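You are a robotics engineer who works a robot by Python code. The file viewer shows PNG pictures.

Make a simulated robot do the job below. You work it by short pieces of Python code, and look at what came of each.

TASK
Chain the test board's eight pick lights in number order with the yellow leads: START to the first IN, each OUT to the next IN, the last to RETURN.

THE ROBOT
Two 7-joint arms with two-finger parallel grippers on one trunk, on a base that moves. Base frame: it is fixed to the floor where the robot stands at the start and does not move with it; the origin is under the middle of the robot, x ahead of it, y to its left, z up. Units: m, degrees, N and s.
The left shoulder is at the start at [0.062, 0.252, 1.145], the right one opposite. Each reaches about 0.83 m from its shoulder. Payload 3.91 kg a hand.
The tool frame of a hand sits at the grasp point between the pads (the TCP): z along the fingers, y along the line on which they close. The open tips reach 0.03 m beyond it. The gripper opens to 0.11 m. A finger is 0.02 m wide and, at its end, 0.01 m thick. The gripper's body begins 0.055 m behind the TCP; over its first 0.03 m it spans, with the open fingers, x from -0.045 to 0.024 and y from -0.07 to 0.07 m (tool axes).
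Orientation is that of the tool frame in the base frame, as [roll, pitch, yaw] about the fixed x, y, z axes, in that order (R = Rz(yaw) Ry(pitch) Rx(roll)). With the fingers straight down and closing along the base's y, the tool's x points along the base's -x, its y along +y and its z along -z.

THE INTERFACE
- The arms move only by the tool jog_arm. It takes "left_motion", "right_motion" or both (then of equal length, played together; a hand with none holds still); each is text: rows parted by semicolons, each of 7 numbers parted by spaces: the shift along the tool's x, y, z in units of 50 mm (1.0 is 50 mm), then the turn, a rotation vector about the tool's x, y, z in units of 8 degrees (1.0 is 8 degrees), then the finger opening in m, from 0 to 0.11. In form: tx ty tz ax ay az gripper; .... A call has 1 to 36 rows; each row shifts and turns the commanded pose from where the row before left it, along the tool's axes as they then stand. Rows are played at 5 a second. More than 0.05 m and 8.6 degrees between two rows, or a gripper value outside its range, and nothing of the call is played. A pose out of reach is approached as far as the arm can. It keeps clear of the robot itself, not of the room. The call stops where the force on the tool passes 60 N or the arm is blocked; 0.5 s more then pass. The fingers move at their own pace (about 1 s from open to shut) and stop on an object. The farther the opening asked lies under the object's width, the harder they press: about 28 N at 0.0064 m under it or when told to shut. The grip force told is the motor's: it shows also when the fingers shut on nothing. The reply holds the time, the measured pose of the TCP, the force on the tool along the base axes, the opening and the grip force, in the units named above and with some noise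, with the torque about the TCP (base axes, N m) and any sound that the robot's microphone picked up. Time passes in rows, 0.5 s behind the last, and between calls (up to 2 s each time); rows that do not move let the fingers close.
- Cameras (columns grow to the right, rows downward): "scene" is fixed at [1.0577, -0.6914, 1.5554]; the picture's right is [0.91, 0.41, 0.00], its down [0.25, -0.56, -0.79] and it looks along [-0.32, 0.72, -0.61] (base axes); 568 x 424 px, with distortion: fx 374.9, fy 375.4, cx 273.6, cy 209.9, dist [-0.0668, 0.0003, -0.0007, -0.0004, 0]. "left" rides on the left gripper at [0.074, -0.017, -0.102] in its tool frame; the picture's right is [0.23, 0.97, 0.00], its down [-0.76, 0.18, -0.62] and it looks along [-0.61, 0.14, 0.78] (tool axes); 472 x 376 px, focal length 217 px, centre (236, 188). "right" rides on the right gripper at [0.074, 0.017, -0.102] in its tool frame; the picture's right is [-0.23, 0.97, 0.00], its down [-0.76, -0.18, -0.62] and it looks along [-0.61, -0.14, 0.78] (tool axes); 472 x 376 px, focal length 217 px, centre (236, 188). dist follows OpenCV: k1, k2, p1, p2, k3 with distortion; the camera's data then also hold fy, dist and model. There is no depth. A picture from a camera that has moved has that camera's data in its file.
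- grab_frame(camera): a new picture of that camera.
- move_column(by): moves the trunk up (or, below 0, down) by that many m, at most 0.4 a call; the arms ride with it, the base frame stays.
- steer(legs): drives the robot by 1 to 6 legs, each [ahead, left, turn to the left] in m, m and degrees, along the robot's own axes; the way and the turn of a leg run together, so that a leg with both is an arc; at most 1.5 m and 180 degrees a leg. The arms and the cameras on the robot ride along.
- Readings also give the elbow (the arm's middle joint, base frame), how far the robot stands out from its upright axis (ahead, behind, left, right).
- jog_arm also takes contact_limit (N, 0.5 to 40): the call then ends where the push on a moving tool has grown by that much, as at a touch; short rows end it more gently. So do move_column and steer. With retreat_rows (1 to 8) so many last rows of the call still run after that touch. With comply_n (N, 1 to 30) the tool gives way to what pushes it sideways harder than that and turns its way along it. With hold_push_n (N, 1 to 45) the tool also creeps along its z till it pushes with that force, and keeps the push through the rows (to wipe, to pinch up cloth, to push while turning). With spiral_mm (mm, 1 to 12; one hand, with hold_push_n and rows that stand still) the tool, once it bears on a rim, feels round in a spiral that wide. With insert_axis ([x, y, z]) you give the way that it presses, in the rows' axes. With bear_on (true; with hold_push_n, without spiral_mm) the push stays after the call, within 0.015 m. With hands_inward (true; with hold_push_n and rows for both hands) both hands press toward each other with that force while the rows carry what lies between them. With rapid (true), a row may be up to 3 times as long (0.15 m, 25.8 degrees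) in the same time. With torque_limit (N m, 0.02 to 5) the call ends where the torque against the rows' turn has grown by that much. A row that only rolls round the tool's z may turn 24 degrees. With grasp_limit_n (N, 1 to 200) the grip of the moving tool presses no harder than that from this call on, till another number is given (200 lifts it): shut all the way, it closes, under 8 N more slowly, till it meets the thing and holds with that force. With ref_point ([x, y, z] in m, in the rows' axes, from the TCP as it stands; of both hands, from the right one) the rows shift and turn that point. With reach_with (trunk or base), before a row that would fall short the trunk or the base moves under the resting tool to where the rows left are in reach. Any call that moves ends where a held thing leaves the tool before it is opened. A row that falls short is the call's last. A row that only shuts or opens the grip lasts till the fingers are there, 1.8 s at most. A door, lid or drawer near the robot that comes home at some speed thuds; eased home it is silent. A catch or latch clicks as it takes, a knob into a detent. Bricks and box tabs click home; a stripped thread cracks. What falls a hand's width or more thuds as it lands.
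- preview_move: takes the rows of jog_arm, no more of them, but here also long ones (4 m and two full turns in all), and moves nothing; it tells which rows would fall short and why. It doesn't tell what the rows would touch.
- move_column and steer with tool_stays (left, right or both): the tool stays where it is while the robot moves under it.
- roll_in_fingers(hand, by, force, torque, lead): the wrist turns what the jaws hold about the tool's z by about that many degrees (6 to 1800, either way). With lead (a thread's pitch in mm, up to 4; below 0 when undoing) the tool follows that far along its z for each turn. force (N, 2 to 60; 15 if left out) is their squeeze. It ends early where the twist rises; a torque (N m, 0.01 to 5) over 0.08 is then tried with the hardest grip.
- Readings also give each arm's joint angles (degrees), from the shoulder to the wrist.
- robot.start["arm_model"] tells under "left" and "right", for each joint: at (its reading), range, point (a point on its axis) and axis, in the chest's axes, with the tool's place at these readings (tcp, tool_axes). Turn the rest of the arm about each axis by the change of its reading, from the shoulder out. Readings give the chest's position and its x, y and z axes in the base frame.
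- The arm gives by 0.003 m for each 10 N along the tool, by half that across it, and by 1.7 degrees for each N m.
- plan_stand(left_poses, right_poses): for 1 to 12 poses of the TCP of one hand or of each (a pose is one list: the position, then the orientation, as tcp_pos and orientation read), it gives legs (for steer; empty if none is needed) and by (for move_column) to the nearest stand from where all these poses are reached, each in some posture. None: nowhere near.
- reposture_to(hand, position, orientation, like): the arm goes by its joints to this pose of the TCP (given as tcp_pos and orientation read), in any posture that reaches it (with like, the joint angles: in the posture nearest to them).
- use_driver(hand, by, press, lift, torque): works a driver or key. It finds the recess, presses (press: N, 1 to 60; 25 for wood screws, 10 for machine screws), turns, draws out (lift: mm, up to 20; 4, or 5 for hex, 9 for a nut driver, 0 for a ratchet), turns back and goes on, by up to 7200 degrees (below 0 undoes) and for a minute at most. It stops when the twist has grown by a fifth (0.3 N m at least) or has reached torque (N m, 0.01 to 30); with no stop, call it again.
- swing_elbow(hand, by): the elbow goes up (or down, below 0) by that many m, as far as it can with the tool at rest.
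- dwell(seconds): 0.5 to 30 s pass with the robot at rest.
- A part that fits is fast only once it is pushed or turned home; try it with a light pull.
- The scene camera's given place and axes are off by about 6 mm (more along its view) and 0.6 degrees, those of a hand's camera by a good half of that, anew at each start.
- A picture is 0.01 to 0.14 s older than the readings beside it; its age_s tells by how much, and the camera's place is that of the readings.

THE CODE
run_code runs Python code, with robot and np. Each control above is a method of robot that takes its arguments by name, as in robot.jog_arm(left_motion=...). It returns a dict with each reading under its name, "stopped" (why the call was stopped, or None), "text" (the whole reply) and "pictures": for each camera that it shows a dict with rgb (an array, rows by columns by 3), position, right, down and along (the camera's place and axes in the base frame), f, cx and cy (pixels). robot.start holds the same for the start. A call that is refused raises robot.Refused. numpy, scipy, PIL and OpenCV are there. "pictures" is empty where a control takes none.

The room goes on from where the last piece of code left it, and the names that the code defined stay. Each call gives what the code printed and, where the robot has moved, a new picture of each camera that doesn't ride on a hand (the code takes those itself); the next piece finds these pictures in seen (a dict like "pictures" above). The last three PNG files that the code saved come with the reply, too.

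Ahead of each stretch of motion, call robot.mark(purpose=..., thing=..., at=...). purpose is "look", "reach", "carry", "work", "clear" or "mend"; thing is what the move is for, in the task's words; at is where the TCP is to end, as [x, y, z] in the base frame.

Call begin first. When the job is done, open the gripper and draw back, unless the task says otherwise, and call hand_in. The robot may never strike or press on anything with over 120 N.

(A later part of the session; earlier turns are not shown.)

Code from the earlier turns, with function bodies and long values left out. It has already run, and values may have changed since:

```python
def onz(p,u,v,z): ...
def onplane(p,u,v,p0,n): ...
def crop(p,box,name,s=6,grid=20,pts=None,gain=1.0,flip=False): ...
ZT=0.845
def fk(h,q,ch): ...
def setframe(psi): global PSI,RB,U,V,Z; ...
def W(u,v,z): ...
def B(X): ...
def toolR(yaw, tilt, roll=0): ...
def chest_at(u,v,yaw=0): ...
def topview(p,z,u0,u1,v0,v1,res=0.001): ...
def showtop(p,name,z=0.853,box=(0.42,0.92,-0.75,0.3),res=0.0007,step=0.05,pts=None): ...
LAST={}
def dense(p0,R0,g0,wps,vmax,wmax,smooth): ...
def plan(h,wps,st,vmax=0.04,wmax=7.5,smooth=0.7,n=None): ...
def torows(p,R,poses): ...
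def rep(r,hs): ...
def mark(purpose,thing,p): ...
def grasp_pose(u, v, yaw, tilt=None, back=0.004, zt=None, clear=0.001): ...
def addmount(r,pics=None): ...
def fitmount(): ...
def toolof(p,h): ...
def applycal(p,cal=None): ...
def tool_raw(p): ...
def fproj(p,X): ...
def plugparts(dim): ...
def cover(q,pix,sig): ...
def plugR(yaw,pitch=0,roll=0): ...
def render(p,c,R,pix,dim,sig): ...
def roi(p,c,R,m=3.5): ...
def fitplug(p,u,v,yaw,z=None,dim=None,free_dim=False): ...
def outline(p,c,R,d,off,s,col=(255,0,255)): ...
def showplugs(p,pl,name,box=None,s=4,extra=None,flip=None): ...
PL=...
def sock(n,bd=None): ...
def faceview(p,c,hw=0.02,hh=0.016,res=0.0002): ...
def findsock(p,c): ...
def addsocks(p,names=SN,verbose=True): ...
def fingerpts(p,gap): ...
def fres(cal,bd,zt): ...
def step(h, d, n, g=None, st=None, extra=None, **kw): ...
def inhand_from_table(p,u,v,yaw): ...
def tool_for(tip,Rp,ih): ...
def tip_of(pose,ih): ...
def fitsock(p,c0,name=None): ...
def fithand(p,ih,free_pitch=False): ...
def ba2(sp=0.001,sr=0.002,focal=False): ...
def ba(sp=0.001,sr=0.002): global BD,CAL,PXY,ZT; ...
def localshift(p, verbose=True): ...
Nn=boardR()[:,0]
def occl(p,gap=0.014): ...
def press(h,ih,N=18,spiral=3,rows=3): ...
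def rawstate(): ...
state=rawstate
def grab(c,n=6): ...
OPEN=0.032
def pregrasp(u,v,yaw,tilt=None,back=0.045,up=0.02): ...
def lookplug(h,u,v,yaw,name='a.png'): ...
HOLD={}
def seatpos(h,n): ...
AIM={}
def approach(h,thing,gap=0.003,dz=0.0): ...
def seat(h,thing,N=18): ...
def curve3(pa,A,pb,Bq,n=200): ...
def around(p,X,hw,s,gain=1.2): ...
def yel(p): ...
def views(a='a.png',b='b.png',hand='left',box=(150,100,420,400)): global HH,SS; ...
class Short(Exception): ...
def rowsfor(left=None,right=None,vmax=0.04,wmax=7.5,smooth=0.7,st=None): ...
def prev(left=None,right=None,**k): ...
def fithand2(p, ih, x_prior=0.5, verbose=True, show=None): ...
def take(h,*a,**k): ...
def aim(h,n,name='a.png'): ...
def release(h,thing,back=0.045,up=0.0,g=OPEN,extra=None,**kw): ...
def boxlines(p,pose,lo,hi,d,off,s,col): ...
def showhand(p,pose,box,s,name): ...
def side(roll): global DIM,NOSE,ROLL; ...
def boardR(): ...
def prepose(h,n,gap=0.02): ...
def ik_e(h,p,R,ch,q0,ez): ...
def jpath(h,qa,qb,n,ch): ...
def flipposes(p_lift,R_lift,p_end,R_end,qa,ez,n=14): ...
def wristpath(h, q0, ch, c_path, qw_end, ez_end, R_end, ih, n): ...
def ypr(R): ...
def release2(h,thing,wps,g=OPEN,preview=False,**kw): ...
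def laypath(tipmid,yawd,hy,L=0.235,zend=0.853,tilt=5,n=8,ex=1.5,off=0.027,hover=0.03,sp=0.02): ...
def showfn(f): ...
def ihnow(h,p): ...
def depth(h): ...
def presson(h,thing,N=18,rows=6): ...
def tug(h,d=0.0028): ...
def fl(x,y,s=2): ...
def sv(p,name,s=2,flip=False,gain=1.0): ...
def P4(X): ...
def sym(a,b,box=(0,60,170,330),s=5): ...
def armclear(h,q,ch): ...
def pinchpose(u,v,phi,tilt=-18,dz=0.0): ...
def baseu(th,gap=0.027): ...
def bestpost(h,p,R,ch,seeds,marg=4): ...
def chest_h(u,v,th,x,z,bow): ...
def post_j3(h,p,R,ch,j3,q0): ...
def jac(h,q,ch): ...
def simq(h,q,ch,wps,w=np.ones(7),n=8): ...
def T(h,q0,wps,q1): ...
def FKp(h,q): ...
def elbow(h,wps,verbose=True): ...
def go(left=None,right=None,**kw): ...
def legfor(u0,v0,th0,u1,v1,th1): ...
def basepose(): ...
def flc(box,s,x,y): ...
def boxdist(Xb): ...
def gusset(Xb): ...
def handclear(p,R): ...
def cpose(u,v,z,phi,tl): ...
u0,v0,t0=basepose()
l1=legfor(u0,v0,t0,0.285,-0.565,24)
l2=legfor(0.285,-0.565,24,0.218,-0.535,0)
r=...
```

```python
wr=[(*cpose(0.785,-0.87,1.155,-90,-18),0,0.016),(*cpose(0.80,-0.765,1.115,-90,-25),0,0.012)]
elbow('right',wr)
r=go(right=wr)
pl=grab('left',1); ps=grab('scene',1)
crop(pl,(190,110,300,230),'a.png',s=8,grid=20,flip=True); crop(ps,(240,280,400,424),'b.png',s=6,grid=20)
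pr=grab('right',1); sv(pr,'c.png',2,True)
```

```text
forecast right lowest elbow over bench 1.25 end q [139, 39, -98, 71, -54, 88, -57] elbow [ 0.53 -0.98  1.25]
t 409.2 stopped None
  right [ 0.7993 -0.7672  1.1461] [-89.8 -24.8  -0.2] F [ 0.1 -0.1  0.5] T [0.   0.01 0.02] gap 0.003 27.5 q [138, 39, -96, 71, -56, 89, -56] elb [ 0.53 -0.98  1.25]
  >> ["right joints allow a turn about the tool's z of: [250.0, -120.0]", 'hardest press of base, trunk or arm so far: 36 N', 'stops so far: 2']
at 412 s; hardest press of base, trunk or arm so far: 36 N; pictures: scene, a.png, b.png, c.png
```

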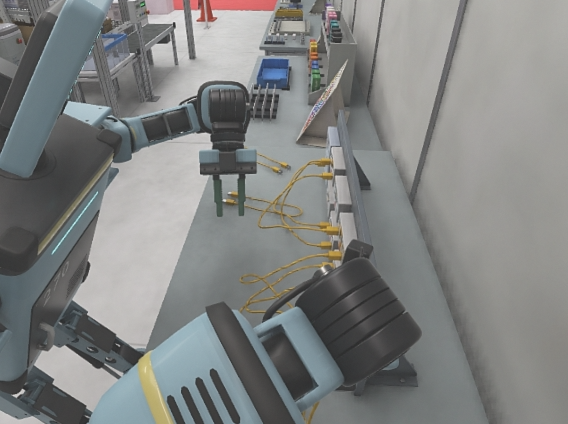

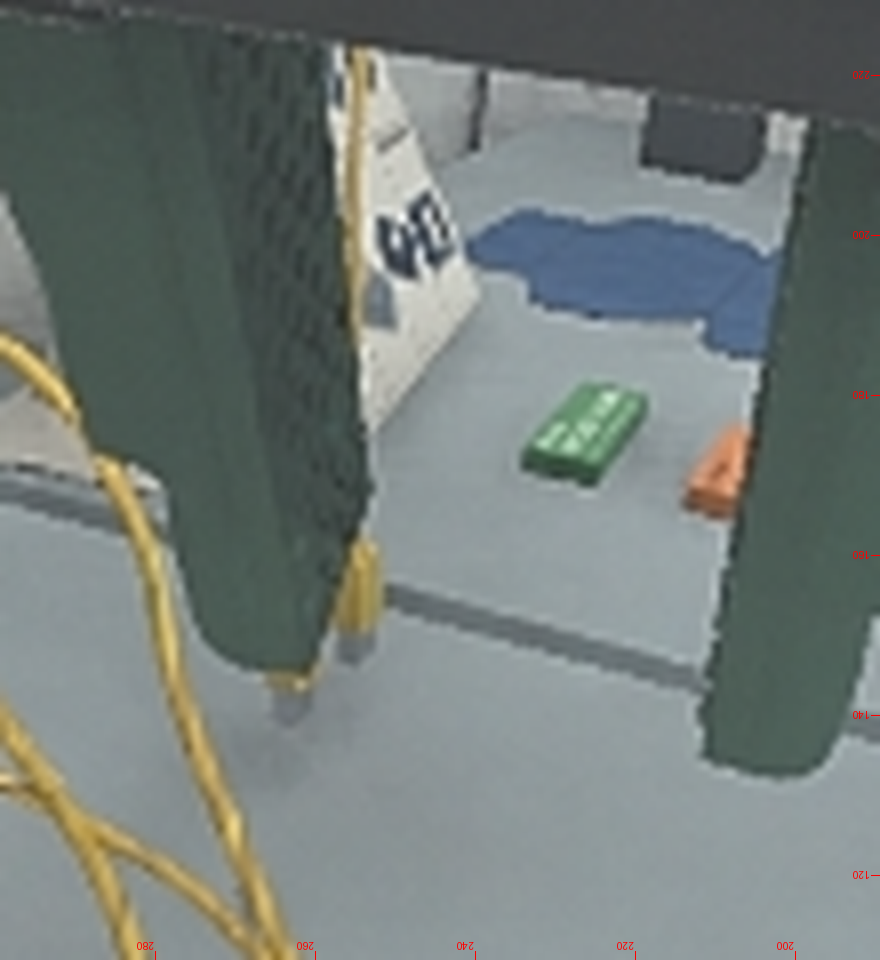

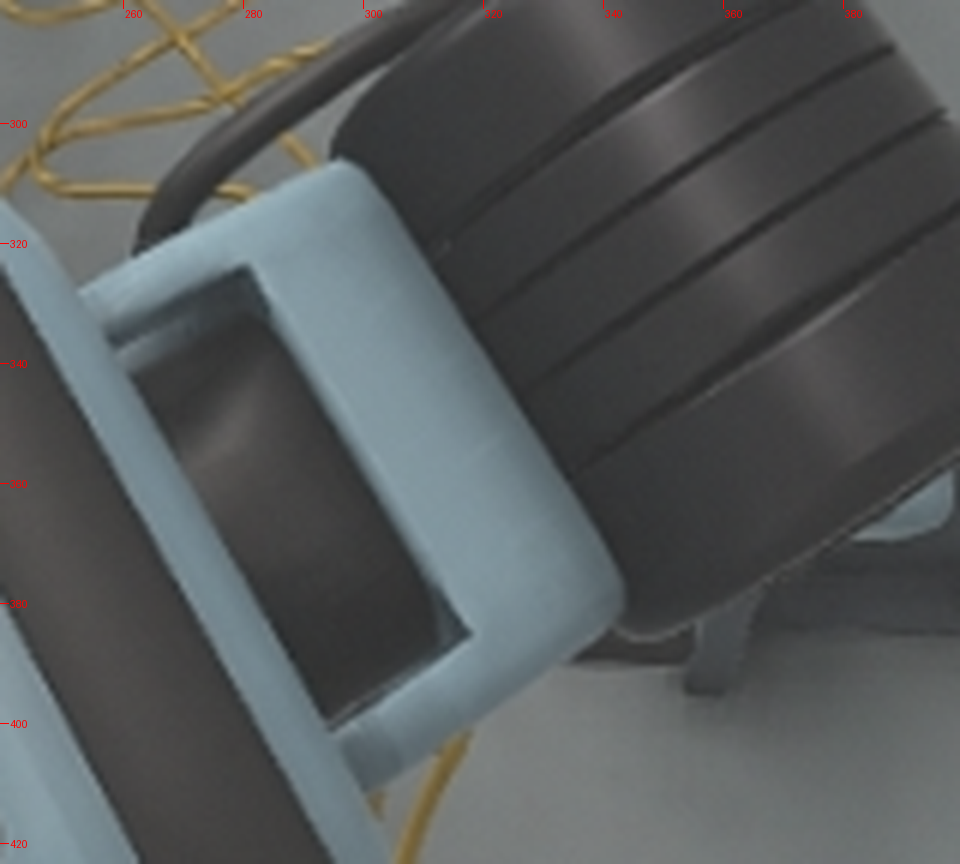

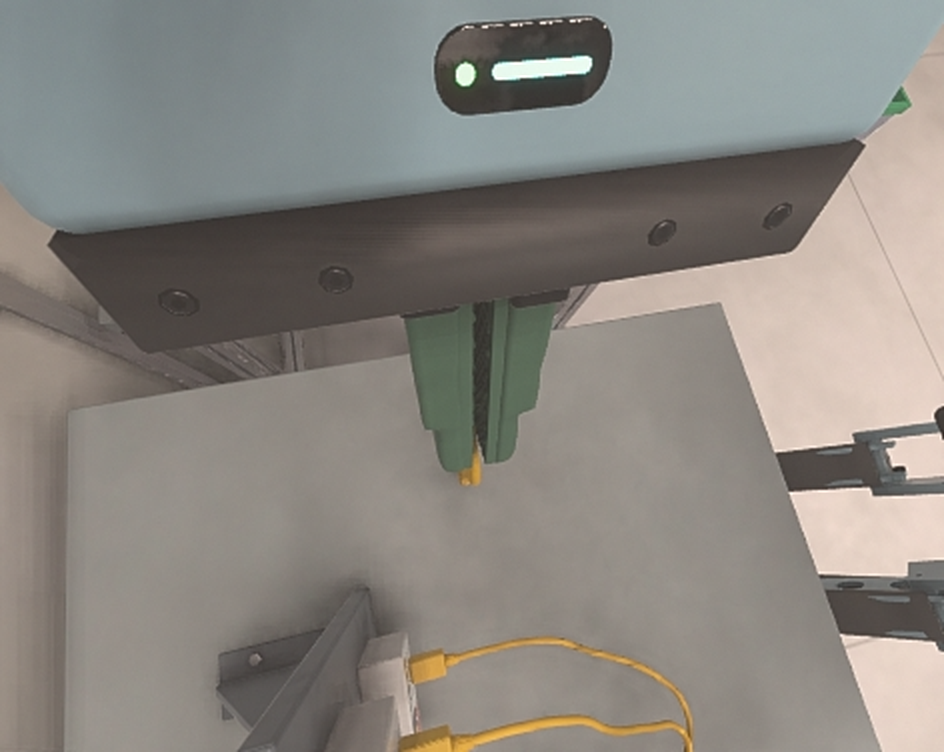

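```python
bx=(190,110,300,230)
zs=[]
for a,v_ in [((292,725),-0.735),((355,665),-0.795)]:
    X=B(onplane(pl,*flc(bx,8,*a),W(0,v_,0),V)); print(X); zs.append(X[2])
L_=1.117-np.mean(zs); print('hang',L_)
L_=float(np.clip(L_,0.23,0.25))
wr=[]; ex=1.5; zend=0.849; n=8
for k,a in enumerate(np.linspace(0,np.pi/2,n+1)):
    s_=np.sin(a)**(2/ex); c_=max(np.cos(a),0)**(2/ex)
    wr.append((*cpose(0.795-L_*s_,-0.765,zend+(ZT+L_-zend)*c_,-90,-25-7*k/n),0,0.02))
elbow('right',wr)
mark('carry','lead I, laid flat right of the board',wr[-1][0])
r=go(right=wr)
pl=grab('left',3); sv(pl,'a.png',2,True)
pr=grab('right',3); sv(pr,'b.png',2,True)
```

```text
[ 0.7692 -0.735   0.8709]
[ 0.7728 -0.795   0.8623]
hang 0.25037571077846965
  forecast right lowest elbow over bench 1.15 end q [117, 77, -114, 135, -86, 47, -41] elbow [ 0.37 -1.11  1.13]
t 419.0 stopped None
  right [ 0.5445 -0.7723  0.8775] [-90.3 -32.1   0.1] F [-0.1 -0.4  1.1] T [-0.   -0.04  0.01] gap 0.003 27.9 q [119, 77, -116, 135, -86, 46, -41] elb [ 0.37 -1.11  1.14]
  >> ["right joints allow a turn about the tool's z of: [210.0, -130.0]", 'hardest press of base, trunk or arm so far: 36 N', 'stops so far: 2']
at 419 s; hardest press of base, trunk or arm so far: 36 N; pictures: scene, a.png, b.png
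```

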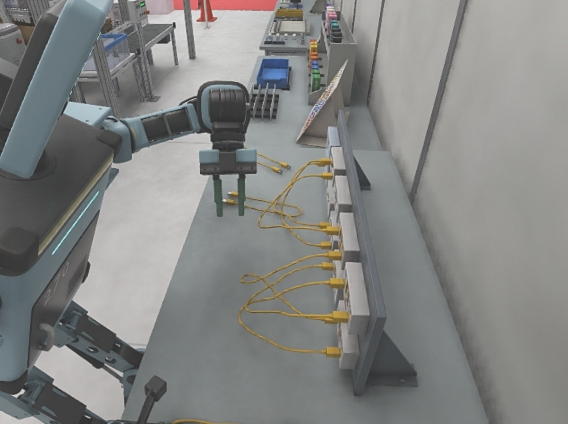

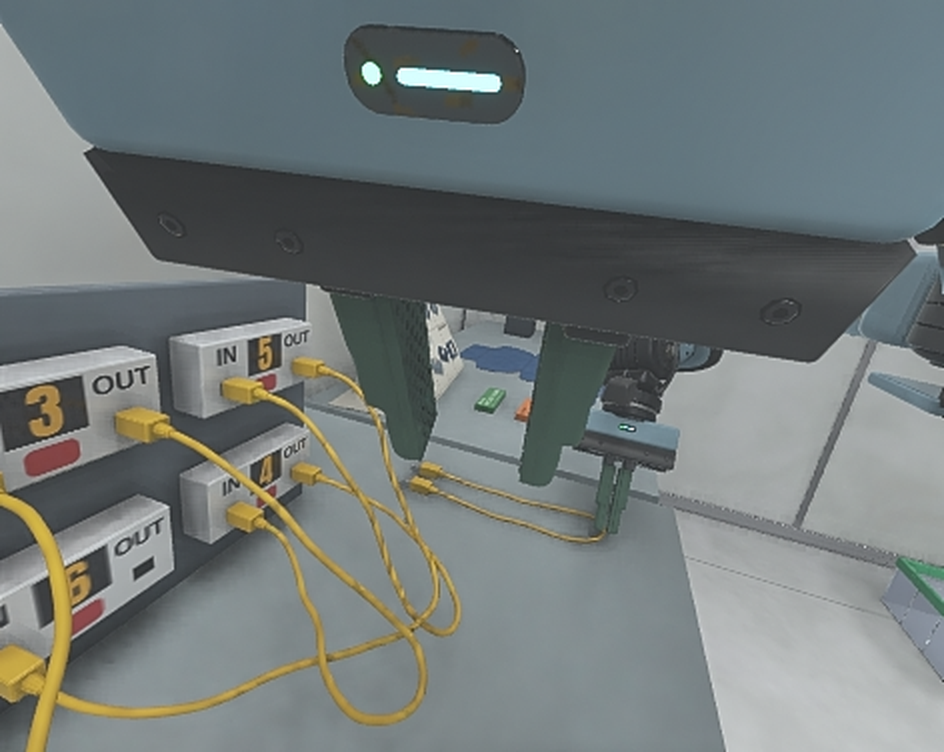

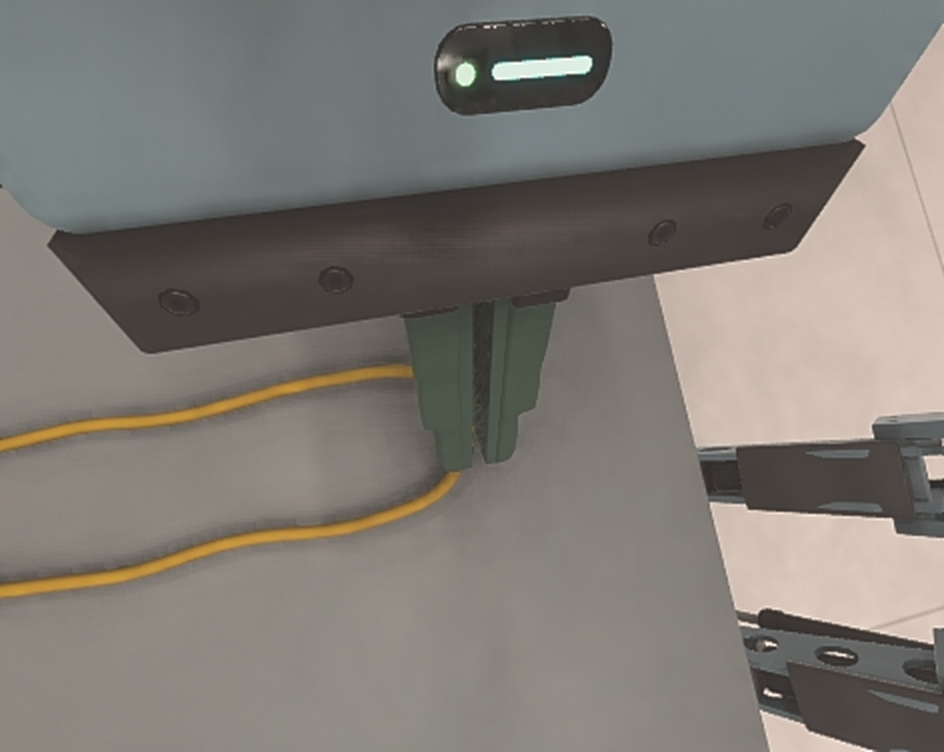

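```python
for nm,a in [('I2',(421,485)),('I1',(430,470))]:
    c_=B(onz(pl,*fl(*a),0.8466)); xx,rm=fitplug(pl,c_[0],c_[1],0); PL[nm]=xx; print(nm,c_,xx,rm)
crop(pl,(235,120,285,155),'a.png',s=18,grid=100,flip=True)
st=state(); p0,R0_=st['right']
pre,Rg,pg=pregrasp(PL['I1'][0],PL['I1'][1],0,53)
wp0=[(p0+Z*0.045+U*0.005,R0_,0.025)]
wp=[(W(0.65,-0.79,0.97),toolR(-40,15),OPEN),(pre+Z*0.01-U*0.005,toolR(-3,50),OPEN),(pre,Rg,OPEN)]
z_,o=elbow('right',wp0+wp+[(pg,Rg,OPEN)]); print(np.round([q_ for q_,e_ in o[::4]]))
print(prev(right=wp0+wp+[(pg,Rg,OPEN)]))
```

```text
I2 [ 0.7686 -0.7509  0.8466] [  0.7682  -0.7527 -10.8714] 0.326
I1 [ 0.7734 -0.7909  0.8466] [ 0.7732 -0.77   44.459 ] 0.518
  forecast right lowest elbow over bench 1.15 end q [128, 51, -126, 131, -160, 68, -75] elbow [ 0.5  -1.04  1.17]
[[ 122.   78. -115.  136.  -83.   49.  -40.]
 [ 127.   73. -111.  134.  -81.   60.  -43.]
 [ 131.   65. -110.  131.  -85.   69.  -49.]
 [ 134.   58. -111.  129.  -89.   77.  -56.]
 [ 136.   52. -112.  127.  -95.   82.  -63.]
 [ 136.   50. -115.  130. -110.   81.  -67.]
 [ 133.   50. -119.  134. -129.   77.  -70.]
 [ 130.   50. -125.  134. -151.   73.  -72.]
 [ 128.   51. -126.  131. -160.   68.  -75.]]
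(23, 'right hand would fall short: row 21 (row 21: joint 5 at its end (1 is at the shoulder); short by 0.015 m and 1.0 degrees; another posture of the arm reaches the last pose; with reach_with the robot looks for a place from which the rows are in reach)')
at 419 s; hardest press of base, trunk or arm so far: 36 N; pictures: scene, a.png
```

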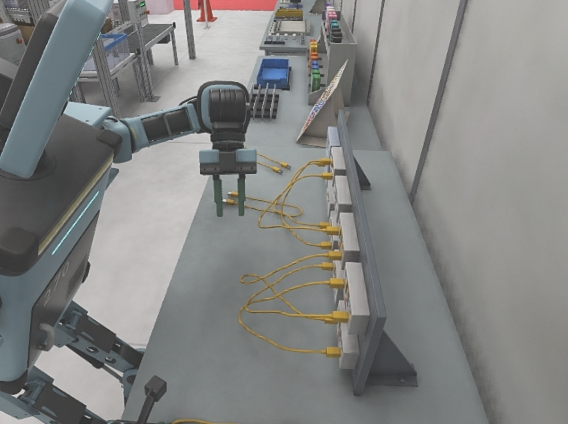

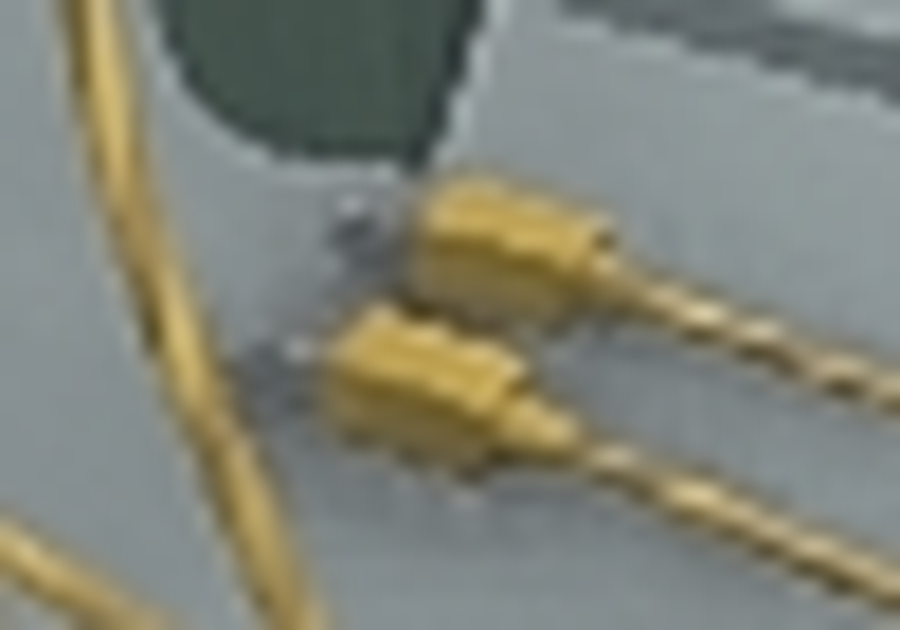

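```python
PL['I1']=np.array([0.7734,-0.7915,0.0]); PL['I2']=np.array([0.7684,-0.7515,-3.0])
qn=np.array(LAST['r']['right_joint angles'])
for bv in (-0.536,-0.58,-0.61):
    ch_=chest_at(0.217,bv,0); print('base',bv)
    for yw in (0,10):
        pg_,Rg_=grasp_pose(0.768,-0.75,yw,42,0.006)
        qq,e=post_j3('left',pg_,Rg_,ch_,-103,np.array([105,-10,-100,80,30,-80,95.])); print('   left pick',yw,np.round(qq),round(e,3),np.round(B(fk('left',qq,ch_)[2][3]),2))
    qq,e=post_j3('right',W(0.825,-0.469,0.926),toolR(0,50),ch_,-108,np.array([120,10,-110,90,-130,70,-90.])); print('   L3out right',np.round(qq),round(e,3))
    qq,e=post_j3('right',W(0.72,-0.42,0.93),toolR(0,53),ch_,-108,qq); print('   corridor right',np.round(qq),round(e,3),np.round(B(fk('right',qq,ch_)[2][3]),2))
    for tl in (53,50):
      for j3 in (-110,-125,-138):
        pg_,Rg_=grasp_pose(0.773,-0.7915,0,tl,0.004)
        qq,e=post_j3('right',pg_,Rg_,ch_,j3,np.array([120,50,-120,120,-150,60,-80.])); print('   right pick',tl,np.round(qq),round(e,3),np.round(B(fk('right',qq,ch_)[2][3]),2))
```

```text
base -0.536
   left pick 0 [ 97. -23. -94.  59.  31. -80.  89.] 0.226 [ 0.56 -0.44  1.05]
   left pick 10 [ 96. -23. -91.  59.  28. -85.  95.] 0.755 [ 0.55 -0.44  1.04]
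   L3out right [ 117.   -1. -108.   82. -139.   73.  -81.] 0.0
   corridor right [ 117.   -8. -108.   95. -142.   89.  -68.] 0.0 [ 0.6  -0.71  1.14]
   right pick 53 [ 106.   57. -108.  122. -164.   63.  -88.] 0.304 [ 0.48 -1.05  1.1 ]
   right pick 53 [ 116.   54. -120.  122. -164.   61.  -80.] 0.321 [ 0.49 -1.04  1.13]
   right pick 53 [ 123.   51. -129.  122. -164.   60.  -74.] 0.349 [ 0.51 -1.03  1.15]
   right pick 50 [ 107.   56. -110.  122. -164.   62.  -86.] 0.0 [ 0.48 -1.05  1.1 ]
   right pick 50 [ 119.   53. -124.  122. -164.   60.  -78.] 0.022 [ 0.5  -1.04  1.14]
   right pick 50 [ 127.   49. -135.  122. -164.   58.  -70.] 0.07 [ 0.51 -1.02  1.17]
base -0.58
   left pick 0 [ 105.  -17. -103.   69.   41.  -79.   97.] 0.0 [ 0.58 -0.45  1.08]
   left pick 10 [ 105.  -22. -103.   61.   43.  -84.  102.] 0.0 [ 0.57 -0.48  1.08]
   L3out right [ 116.   -8. -108.   73. -137.   72.  -82.] 0.0
   corridor right [ 116.  -16. -108.   85. -140.   87.  -70.] 0.0 [ 0.59 -0.71  1.14]
   right pick 53 [ 113.   47. -118.  122. -164.   68.  -77.] 0.24 [ 0.52 -1.06  1.12]
   right pick 53 [ 122.   42. -129.  122. -164.   66.  -68.] 0.199 [ 0.54 -1.04  1.16]
   right pick 53 [ 130.   37. -139.  122. -164.   64.  -59.] 0.18 [ 0.55 -1.02  1.19]
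   right pick 50 [ 107.   49. -110.  122. -163.   68.  -83.] 0.0 [ 0.51 -1.06  1.1 ]
   right pick 50 [ 120.   45. -125.  122. -162.   65.  -73.] 0.0 [ 0.53 -1.05  1.14]
   right pick 50 [ 129.   38. -138.  122. -162.   62.  -61.] 0.0 [ 0.55 -1.02  1.19]
base -0.61
   left pick 0 [ 106.  -11. -103.   77.   40.  -81.   99.] 0.0 [ 0.59 -0.45  1.08]
   left pick 10 [ 105.  -16. -103.   70.   42.  -86.  104.] 0.0 [ 0.58 -0.48  1.08]
   L3out right [ 115.  -14. -108.   66. -136.   71.  -84.] 0.0
   corridor right [ 116.  -21. -108.   77. -139.   86.  -71.] 0.0 [ 0.58 -0.71  1.13]
   right pick 53 [ 114.   41. -119.  121. -164.   71.  -73.] 0.156 [ 0.55 -1.06  1.12]
   right pick 53 [ 121.   37. -129.  121. -164.   69.  -65.] 0.071 [ 0.56 -1.04  1.15]
   right pick 53 [ 129.   32. -138.  121. -164.   67.  -55.] 0.009 [ 0.57 -1.02  1.19]
   right pick 50 [ 107.   44. -110.  121. -162.   71.  -81.] 0.0 [ 0.53 -1.07  1.1 ]
   right pick 50 [ 120.   39. -125.  121. -161.   68.  -70.] 0.0 [ 0.55 -1.05  1.15]
   right pick 50 [ 130.   32. -138.  121. -160.   64.  -57.] 0.0 [ 0.57 -1.02  1.19]
at 419 s; hardest press of base, trunk or arm so far: 36 N; pictures: none, as the robot has not moved
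```

```python
release2('right','lead I',[(p0+Z*0.05+U*0.005,R0_,0.025)],g=0.022)
pre,Rg,pg=pregrasp(PL['I1'][0],PL['I1'][1],7,51)
mark('reach','right plug of lead I',pg)
u0,v0,t0=basepose()
r=robot.steer(legs=[legfor(u0,v0,t0,0.217,-0.583,0)]); LAST['r']=r; rep(r,['right']); print(basepose())
wp=[(W(0.655,-0.805,0.97),toolR(-35,15),0.028),(pre+Z*0.01-U*0.005,toolR(5,48),0.028),(pre,Rg,0.028)]
z_,o=elbow('right',wp+[(pg,Rg,OPEN)]); n_,t_=prev(right=wp+[(pg,Rg,OPEN)]); print(t_)
if 'every row' in t_ and r['stopped'] is None:
    r=go(right=wp)
    pic,x,rms=lookplug('right',*PL['I1'])
    x2,rms2=fitplug(pic,*PL['I2']); print('I2',x2,rms2)
    sv(pic,'c.png',2,True)
```

```text
t 420.6 stopped None
  right [ 0.5497 -0.7713  0.9274] [-90.3 -32.1   0.2] F [ 0.2 -0.5 -0.1] T [0.02 0.02 0.03] gap 0.0247 0.1 q [124, 79, -110, 137, -78, 54, -40] elb [ 0.37 -1.12  1.14]
  >> ["right joints allow a turn about the tool's z of: [210.0, -130.0]", 'hardest press of base, trunk or arm so far: 36 N', 'stops so far: 2']
t 422.1 stopped None
  right [ 0.5517 -0.8183  0.9278] [-90.1 -32.1   0.1] F [-1.3  0.4 -0.2] T [ 0.03 -0.02  0.03] gap 0.0247 0.1 q [124, 79, -110, 137, -79, 54, -40] elb [ 0.37 -1.16  1.14]
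  >> ['hardest press of base, trunk or arm so far: 36 N', 'stops so far: 2']
(np.float64(0.21638143063203225), np.float64(-0.5853602023349683), np.float64(-0.3000000000000007))
  forecast right lowest elbow over bench 1.06 end q [93, 53, -90, 121, -161, 63, -102] elbow [ 0.48 -1.09  1.06]
every row is in reach
t 426.5 stopped None
  right [ 0.7149 -0.7985  0.9144] [ 6.8 51.  -0.3] F [ 0.1 -1.3 -0.2] T [0.01 0.02 0.02] gap 0.028 0.0 q [124, 53, -122, 133, -160, 65, -82] elb [ 0.5  -1.09  1.16]
  >> ["right joints allow a turn about the tool's z of: [300.0, -110.0]", 'hardest press of base, trunk or arm so far: 36 N', 'stops so far: 2']
plug [ 0.777  -0.7861 -0.8388] rms 0.08 shift mm [3.6 5.4]
I2 [ 0.7719 -0.7453 -3.4974] 0.067
at 426 s; hardest press of base, trunk or arm so far: 36 N; pictures: scene, a.png, c.png
```

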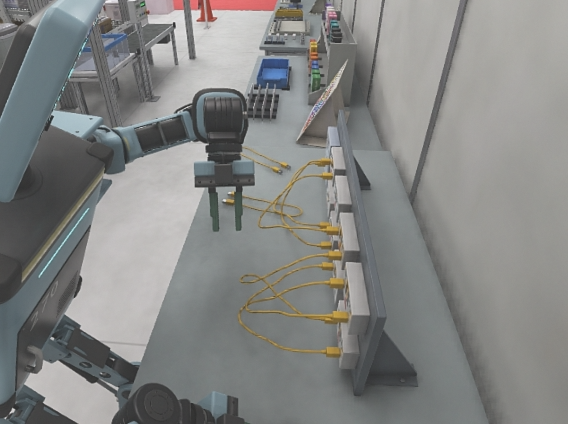

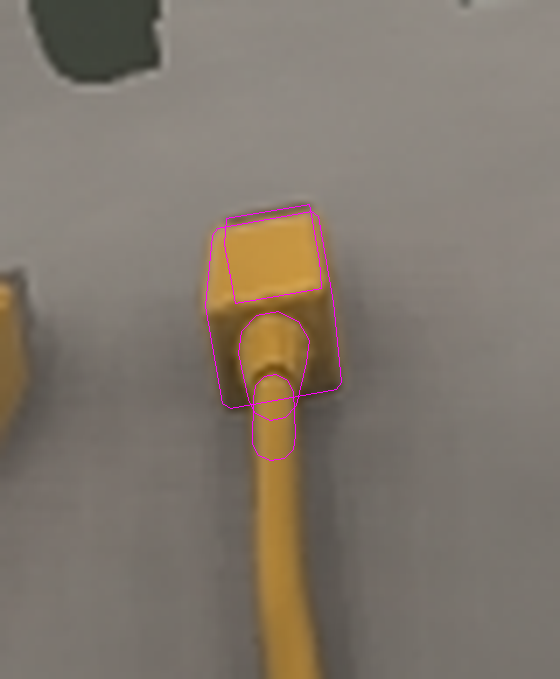

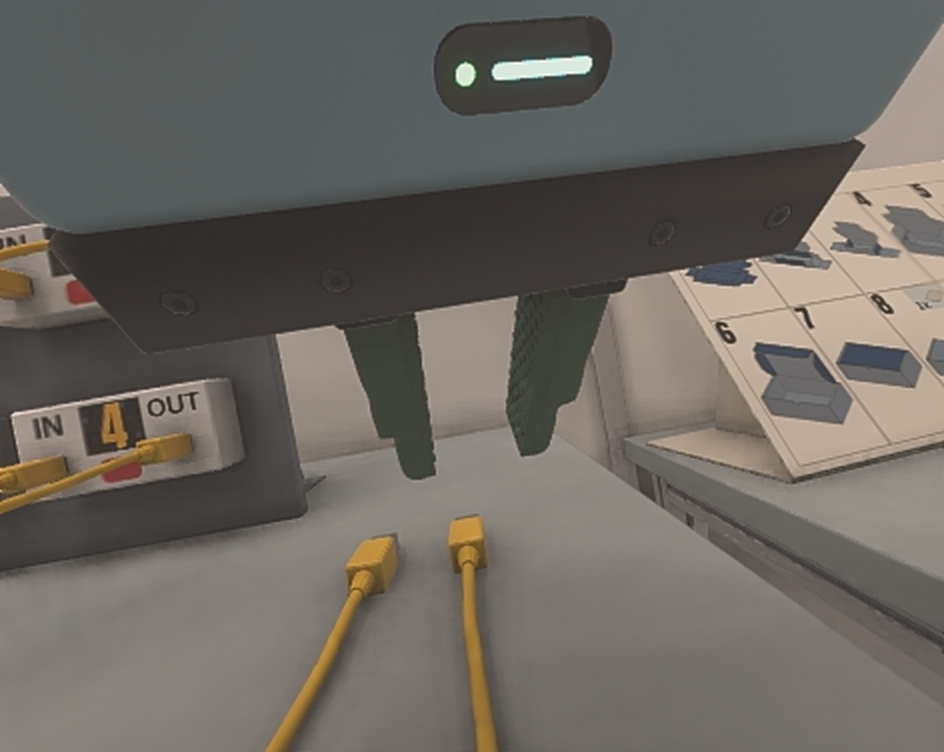

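```python
PL['I2']=x2
xx=np.array([x[0]-0.0015,x[1],6.0])
out=take('right',xx,'right plug of lead I',tilt=51,back=0.004,clear=0.0005,name='b.png')
st=state(); pR,RR=st['right']; pL,RL=st['left']
preL,RgL,pgL=pregrasp(x2[0],x2[1],2,42)
wr=[(pR+Z*0.025,RR,0,0.015),(W(0.752,-0.925,0.90),toolR(0,48),0,0.015)]
wl=[(W(0.66,-0.60,1.09),toolR(-35,38),OPEN),(W(0.69,-0.725,1.03),toolR(-5,42),OPEN),(preL,RgL,OPEN)]
elbow('right',wr); elbow('left',wl+[(pgL,RgL,OPEN)]); n_,t_=prev(left=wl,right=wr); print(t_)
g=LAST['r']['right_finger_gap']
if 0.0134<g<0.015 and 'every row' in t_:
    mark('reach','left plug of lead I',pgL)
    r=go(left=wl,right=wr)
    pic,x,rms=lookplug('left',x2[0],x2[1],15)
    sv(pic,'c.png',2,True)
```

```text
t 428.8 stopped None
  right [ 0.7549 -0.7875  0.8685] [ 5.9 50.5  0.2] F [0.4 0.2 0. ] T [ 0.02 -0.04 -0.05] gap 0.014 27.9 q [103, 50, -105, 121, -164, 63, -90] elb [ 0.5  -1.08  1.09]
  >> ["right joints allow a turn about the tool's z of: [270.0, -80.0]", 'hardest press of base, trunk or arm so far: 36 N', 'stops so far: 2']
plug in tool [ 0.005  -0.0004  0.0289] yaw 4.504837260861547 6.0 0.151
ahead of tip corner mm 2.3 corner z 0.842
  forecast right lowest elbow over bench 1.09 end q [110, 70, -105, 121, -153, 52, -102] elbow [ 0.41 -1.14  1.12]
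  forecast left lowest elbow over bench 1.07 end q [102, -15, -99, 70, 37, -82, 96] elbow [ 0.58 -0.45  1.07]
every row is in reach
t 432.5 stopped None
  left [ 0.7241 -0.7477  0.9249] [ 1.6 42.   0.1] F [-0.4  0.7  0.1] T [-0.03 -0.02  0.01] gap 0.0321 0.0 q [107, -14, -94, 79, 40, -91, 97] elb [ 0.59 -0.45  1.09]
  right [ 0.7513 -0.9271  0.8985] [ 0.4 48.5  0.3] F [ 0.6 -0.1 -0.1] T [ 0.   -0.02 -0.01] gap 0.014 28.2 q [110, 71, -105, 122, -153, 51, -102] elb [ 0.41 -1.14  1.12]
  >> ["left joints allow a turn about the tool's z of: [60.0, -100.0]", "right joints allow a turn about the tool's z of: [350.0, -90.0]", 'hardest press of base, trunk or arm so far: 36 N', 'stops so far: 2']
plug [ 0.7741 -0.7454 21.3205] rms 0.062 shift mm [ 2.2 -0.1]
at 432 s; hardest press of base, trunk or arm so far: 36 N; pictures: scene, b.png, a.png, c.png
```

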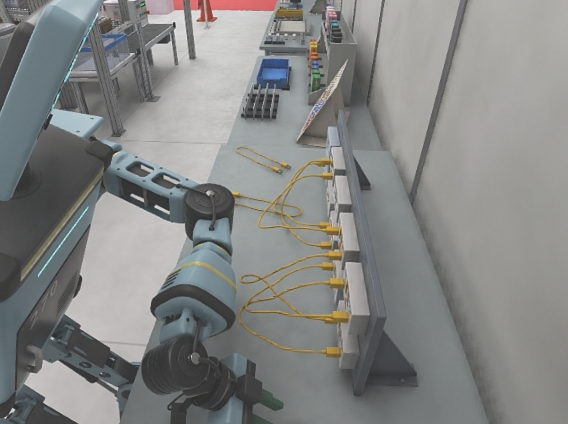

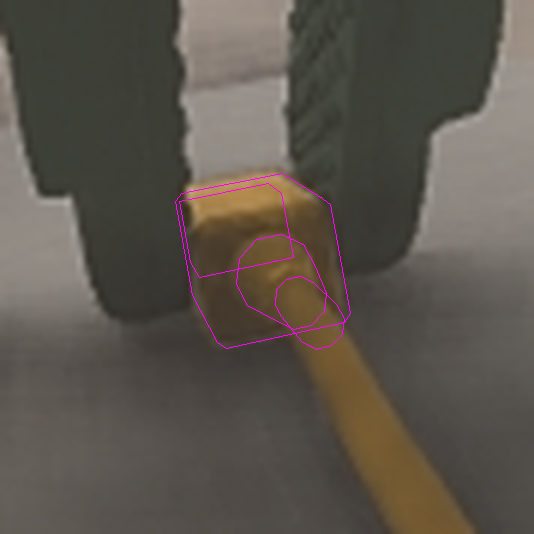

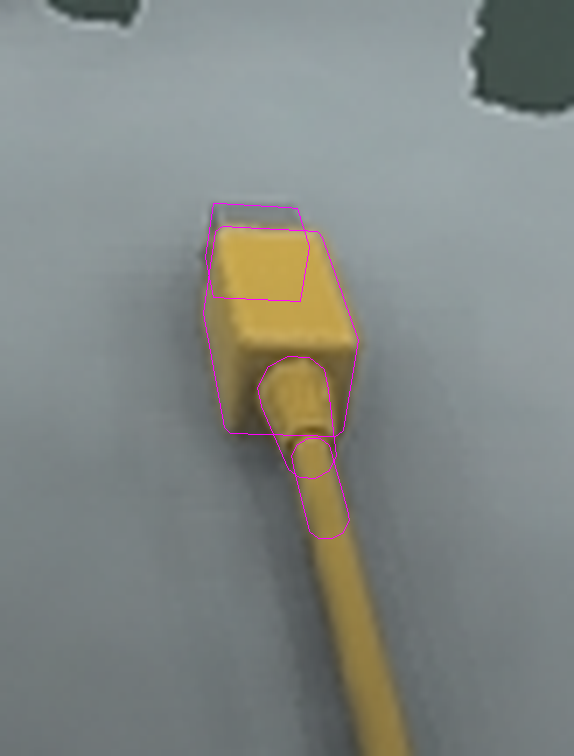

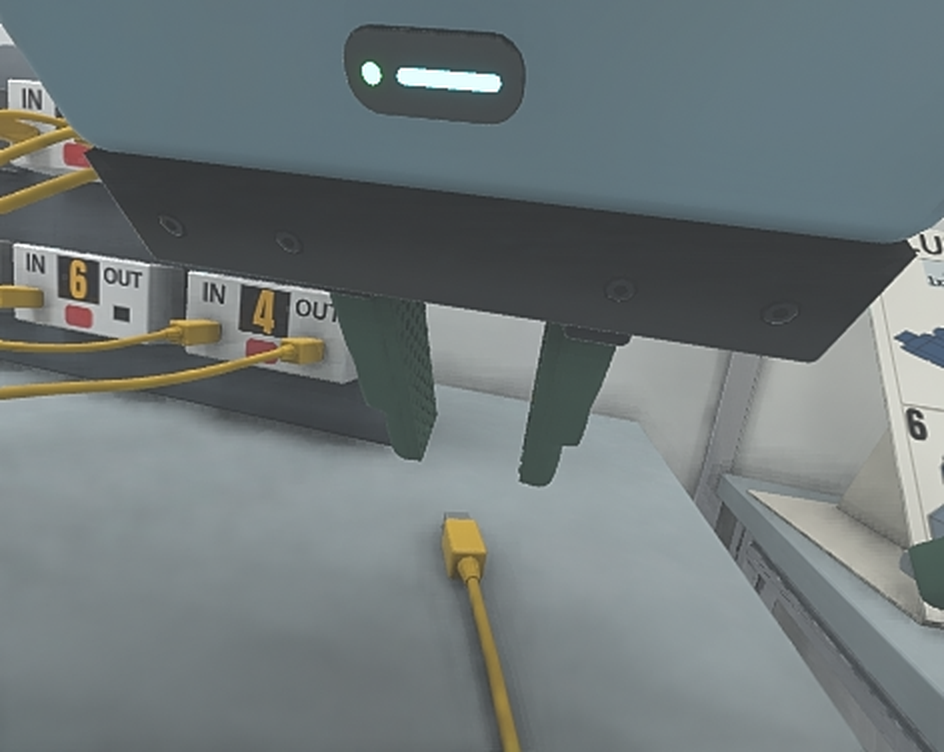

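```python
xx=np.array([x[0]-0.001,x[1],7.5])
out=take('left',xx,'left plug of lead I',tilt=42,back=0.0055,clear=0.0003,name='b.png')
st=state(); pR,RR=st['right']; pL,RL=st['left']
piL,RiL=prepose('left','U2in'); piR,RiR=prepose('right','L3out'); print(np.round(B(piL),3),ypr(RiL),np.round(B(piR),3),ypr(RiR))
wl=[(pL+Z*0.08-U*0.005,RL,0,0.025),(W(0.745,-0.70,1.11),toolR(2,42),0,0.035),(W(0.745,-0.32,1.12),toolR(0,42),0,0.035),(piL-Nn*0.03+Z*0.01,RiL,0,0.03),(piL,RiL,0,0.015)]
wr=[(pR+Z*0.06,RR,0,0.025),(W(0.745,-0.90,1.11),toolR(0,48),0,0.035),(W(0.735,-0.53,1.115),toolR(0,50),0,0.035),(W(0.72,-0.47,1.09),toolR(0,50),0,0.02)]
elbow('left',wl); elbow('right',wr); print(prev(left=wl,right=wr))
showfn(rowsfor); showfn(plan)
```

```text
t 434.3 stopped None
  left [ 0.7543 -0.7466  0.8699] [ 8.1 42.1  0.1] F [ 0.1 -1.5  2.4] T [-0.03 -0.07 -0.01] gap 0.0141 28.0 q [101, -18, -98, 65, 36, -86, 98] elb [ 0.57 -0.46  1.06]
  >> ["left joints allow a turn about the tool's z of: [0.0, -80.0]", 'hardest press of base, trunk or arm so far: 36 N', 'stops so far: 2']
plug in tool [-0.0003  0.0007  0.0316] yaw 9.470629014938545 8.0 0.124
ahead of tip corner mm 8.7 corner z 0.8408
[ 0.792 -0.242  1.036] [-0.3 42.1  0. ] [ 0.793 -0.47   0.925] [-0.3 50.5  0. ]
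  forecast left lowest elbow over bench 1.07 end q [104, 66, -70, 114, 58, -72, 49] elbow [ 0.44 -0.04  1.12]
  forecast right lowest elbow over bench 1.13 end q [132, -6, -93, 95, -123, 93, -80] elbow [ 0.59 -0.78  1.24]
(28, 'every row is in reach')
== rowsfor (left=None, right=None, vmax=0.04, wmax=7.5, smooth=0.7, st=None)

 vmax wmax smooth st 
 
 st copy to_bool to L1 state + NULL call0 ->st 'left' left build_tuple 'right' right build_tuple build_tuple get_iter h w swap build_map swap get_iter to L4 unpack_sequence ->h, w w to_bool to L3 to L2 h, w map_add to L2 end_for ->W_ ->h ->w 
 max + NULL smooth st vmax wmax build_tuple <code object <genexpr> at 0x7f98e9a98270, file "code55", line 6> make_function closure W_ items + NULL|self call0 get_iter call0 call1 ->n 
 n, W_ items + NULL|self call0 get_iter h w swap build_map swap get_iter to L6 unpack_sequence ->h, w h torows + NULL build_list st h [] list_extend plan + NULL h, w st vmax wmax smooth n call7 list_append call6 call0 map_add to L5 end_for swap ->w ->h build_tuple return_value 
 swap 
 swap ->w ->h reraise 
 swap 
 swap ->w ->h reraise
== plan (h, wps, st, vmax=0.04, wmax=7.5, smooth=0.7, n=None)

 
 st, h [] unpack_sequence ->p0, R0 
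 dense + NULL p0, R0 GR h [] wps, vmax wmax, smooth call7 unpack_sequence ->t, PP ->Q, GG 
 n to L1 max + NULL 1 int + NULL np ceil + NULL|self t -1 [] call1 call1 call2 ->n 
 np round + NULL|self np linspace + NULL|self 0 len + NULL t call1 1 - n 1 + call3 call1 astype + NULL|self int call1 1 None binary_slice ->idx 
 idx get_iter i swap build_list swap get_iter to L3 ->i, PP i [] Rot from_quat + NULL|self Q, i [] call1 as_matrix + NULL|self call0 GG, i [] build_tuple list_append to L2 end_for ->out ->i 
 np array + NULL|self wps -1 [] 0 [] float call2 wps -1 [] 1 [] wps -1 [] 2 [] build_tuple out -1 -> 
 out return_value 
 swap 
 swap ->i reraise
at 434 s; hardest press of base, trunk or arm so far: 36 N; pictures: scene, b.png
```

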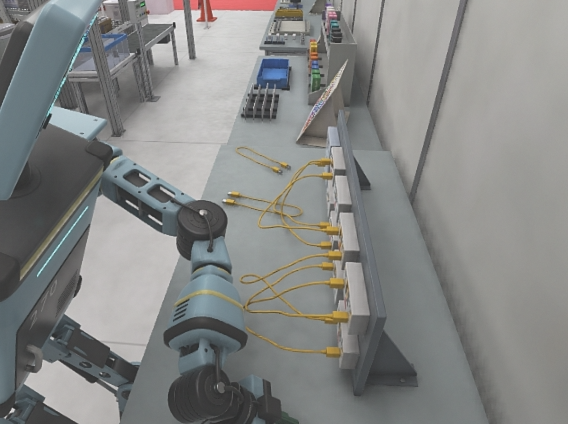

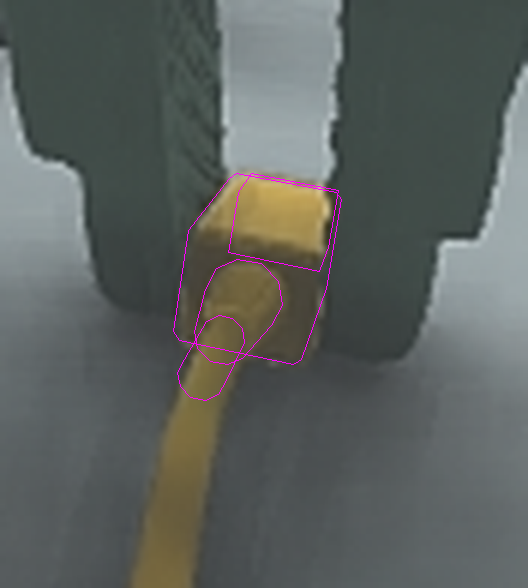

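```python
def sep(wl,wr):
    st=state(); n=max(len(plan('left',wl,st)),len(plan('right',wr,st)))
    a=plan('left',wl,st,n=n); b=plan('right',wr,st,n=n)
    d=np.array([np.linalg.norm(x_[0]-y_[0]) for x_,y_ in zip(a,b)]); print('sep',np.round(d,2)); return d
d=sep(wl,wr)
if d.min()>0.16 and d.max()<0.32:
    mark('carry','lead I to IN of light 7 and OUT of light 6',piL)
    r=go(left=wl,right=wr)
    aim('left','U2in','a.png'); print(AIM.get('leftok'))
    pr=grab('right',3); sv(pr,'c.png',2,True)
    sv(AIM['left'][2],'b.png',2,True)
```

```text
sep [0.18 0.18 0.18 0.18 0.18 0.18 0.19 0.19 0.2  0.2  0.21 0.22 0.22 0.23 0.23 0.24 0.24 0.25 0.25 0.25 0.25 0.25 0.25 0.26 0.26 0.25 0.25 0.24]
t 440.4 stopped None
  left [ 0.7951 -0.2408  1.0323] [-0.6 41.9 -0.1] F [-0.7 -0.8  0.1] T [-0.05 -0.01  0.  ] gap 0.014 27.7 q [104, 66, -71, 113, 58, -70, 48] elb [ 0.44 -0.04  1.12]
  right [ 0.722  -0.4677  1.089 ] [-0.2 50.2 -0.4] F [0.2 1.  0. ] T [0.   0.01 0.02] gap 0.0139 28.3 q [131, -6, -93, 94, -124, 93, -80] elb [ 0.59 -0.77  1.24]
  >> ["left joints allow a turn about the tool's z of: [230.0, -130.0]", "right joints allow a turn about the tool's z of: [280.0, -100.0]", 'hardest press of base, trunk or arm so far: 36 N', 'stops so far: 2']
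in hand: table [-0.   -0.38  0.04 -1.11] now [-0.01 -0.36 -0.73 -8.43]
board shift mm [ 1.71 -0.22 -0.3 ] ['RETURN', 'L1out', 'U2out'] res [ 0.1 -0.3 -0.1 -0.   0.   0.2]
socket shift v,z mm [ 0.16 -0.04] sd [0.06 0.07] rms 0.047 hi/lo 150 49
tip - socket [-0.0193  0.0022 -0.0035] socket - model [ 1.7 -0.1 -0.3]
True
at 440 s; hardest press of base, trunk or arm so far: 36 N; pictures: scene, a.png, c.png, b.png
```

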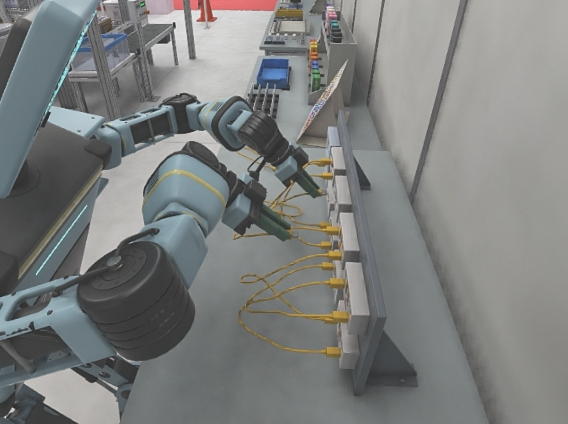

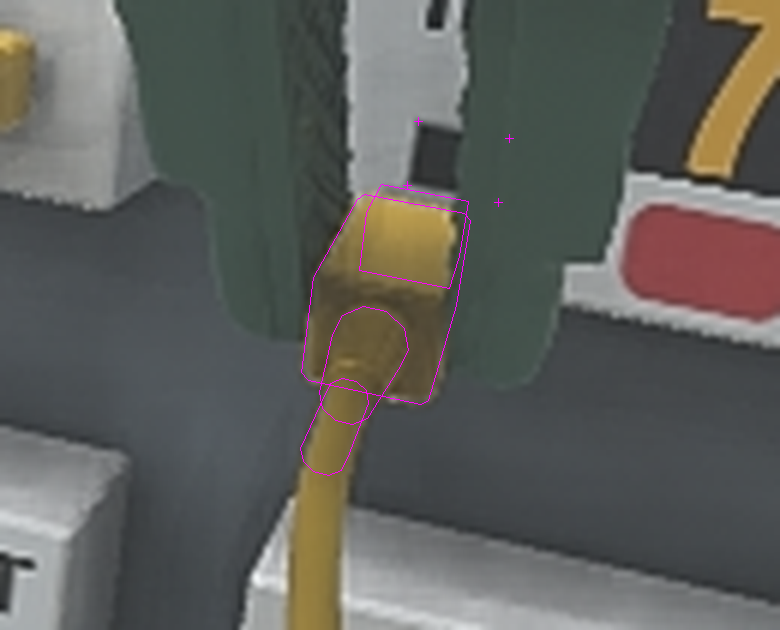

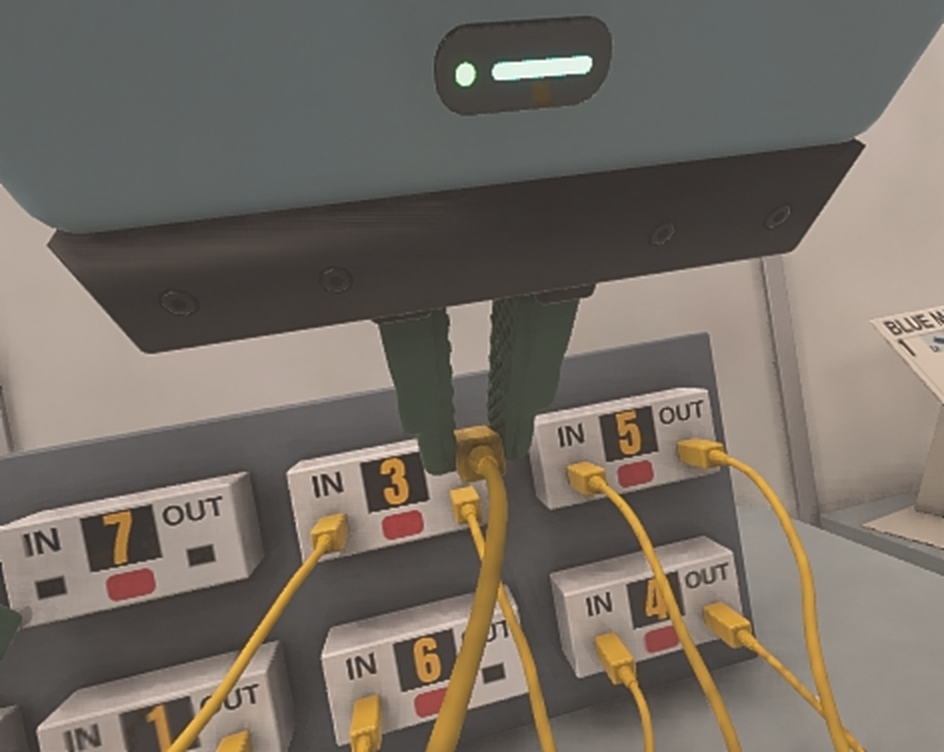

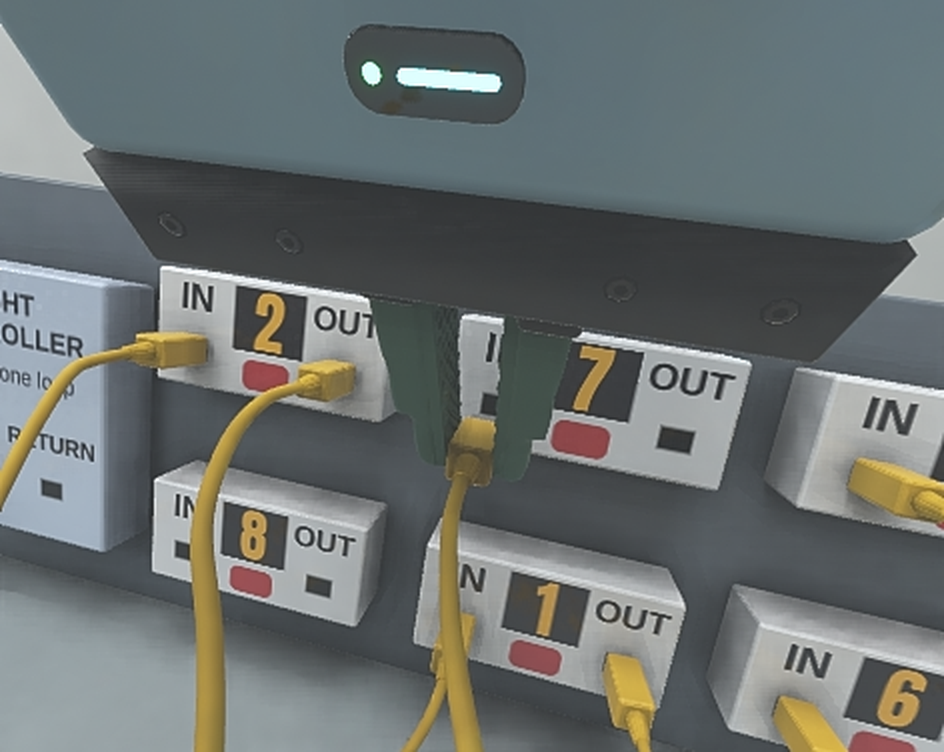

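```python
e=approach('left','lead I into IN of light 7',gap=0.004)
p=grab('left',4); ihc=ihnow('left',p); ds=localshift(p,False); tip,Rp=tip_of(tool_raw(p),ihc); e2=B(tip-sock('U2in')-ds); print('recheck',e2,np.round(B(Rp[:,0]),3))
if np.hypot(e2[1],e2[2])<0.0016:
    HOLD['left']=ihc
    ok=seat('left','lead I into IN of light 7'); print(ok)
pr=grab('right',3); sv(pr,'c.png',2,True)
```

```text
t 441.6 stopped None
  left [ 0.8113 -0.2423  1.0419] [-0.2 35.2 -0.1] F [0.5 0.1 0.3] T [ 0.02 -0.02  0.02] gap 0.014 28.4 q [107, 61, -70, 105, 65, -77, 43] elb [ 0.46 -0.06  1.13]
  >> ["left joints allow a turn about the tool's z of: [220.0, -130.0]", 'hardest press of base, trunk or arm so far: 36 N', 'stops so far: 2']
tip - socket [-0.0038  0.0001  0.001 ]
in hand: table [-0.   -0.38  0.04 -1.11] now [-0.01 -0.42 -0.71 -8.78]
recheck [-0.0038  0.0002  0.0011] [ 1.    -0.004  0.012]
t 446.3 stopped stopped in row 3 (left hand): it sank and bears again, or is held from two sides; the commanded pose is now the measured one
  left [ 0.8302 -0.2423  1.0442] [-0.3 31.1 -0.2] F [-6.2  0.9  0.4] T [0.02 0.07 0.02] gap 0.014 27.8 q [108, 57, -70, 98, 68, -80, 39] elb [ 0.49 -0.07  1.13]
  >> ["left joints allow a turn about the tool's z of: [210.0, -140.0]", 'the left tool went since the first touch: [0.0094, 0.0035, 0.0022]', 'heard: snap', 'hardest press of base, trunk or arm so far: 36 N', 'stops so far: 2', 'stopped in row 3 (left hand): it sank and bears again, or is held from two sides; the commanded pose is now the measured one']
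seated tip - socket [0.0111 0.0002 0.0005]
t 447.3 stopped None
  left [ 0.83   -0.2424  1.0439] [-0.2 31.6 -0.1] F [-1.   1.3  1.7] T [ 0.02 -0.17  0.07] gap 0.014 28.4 q [108, 57, -70, 98, 68, -80, 40] elb [ 0.48 -0.07  1.13]
  >> ["left joints allow a turn about the tool's z of: [210.0, -160.0]", 'hardest press of base, trunk or arm so far: 36 N', 'stops so far: 2']
after pull [0.0111 0.0002 0.0004]
True
at 447 s; hardest press of base, trunk or arm so far: 36 N; pictures: scene, c.png
```

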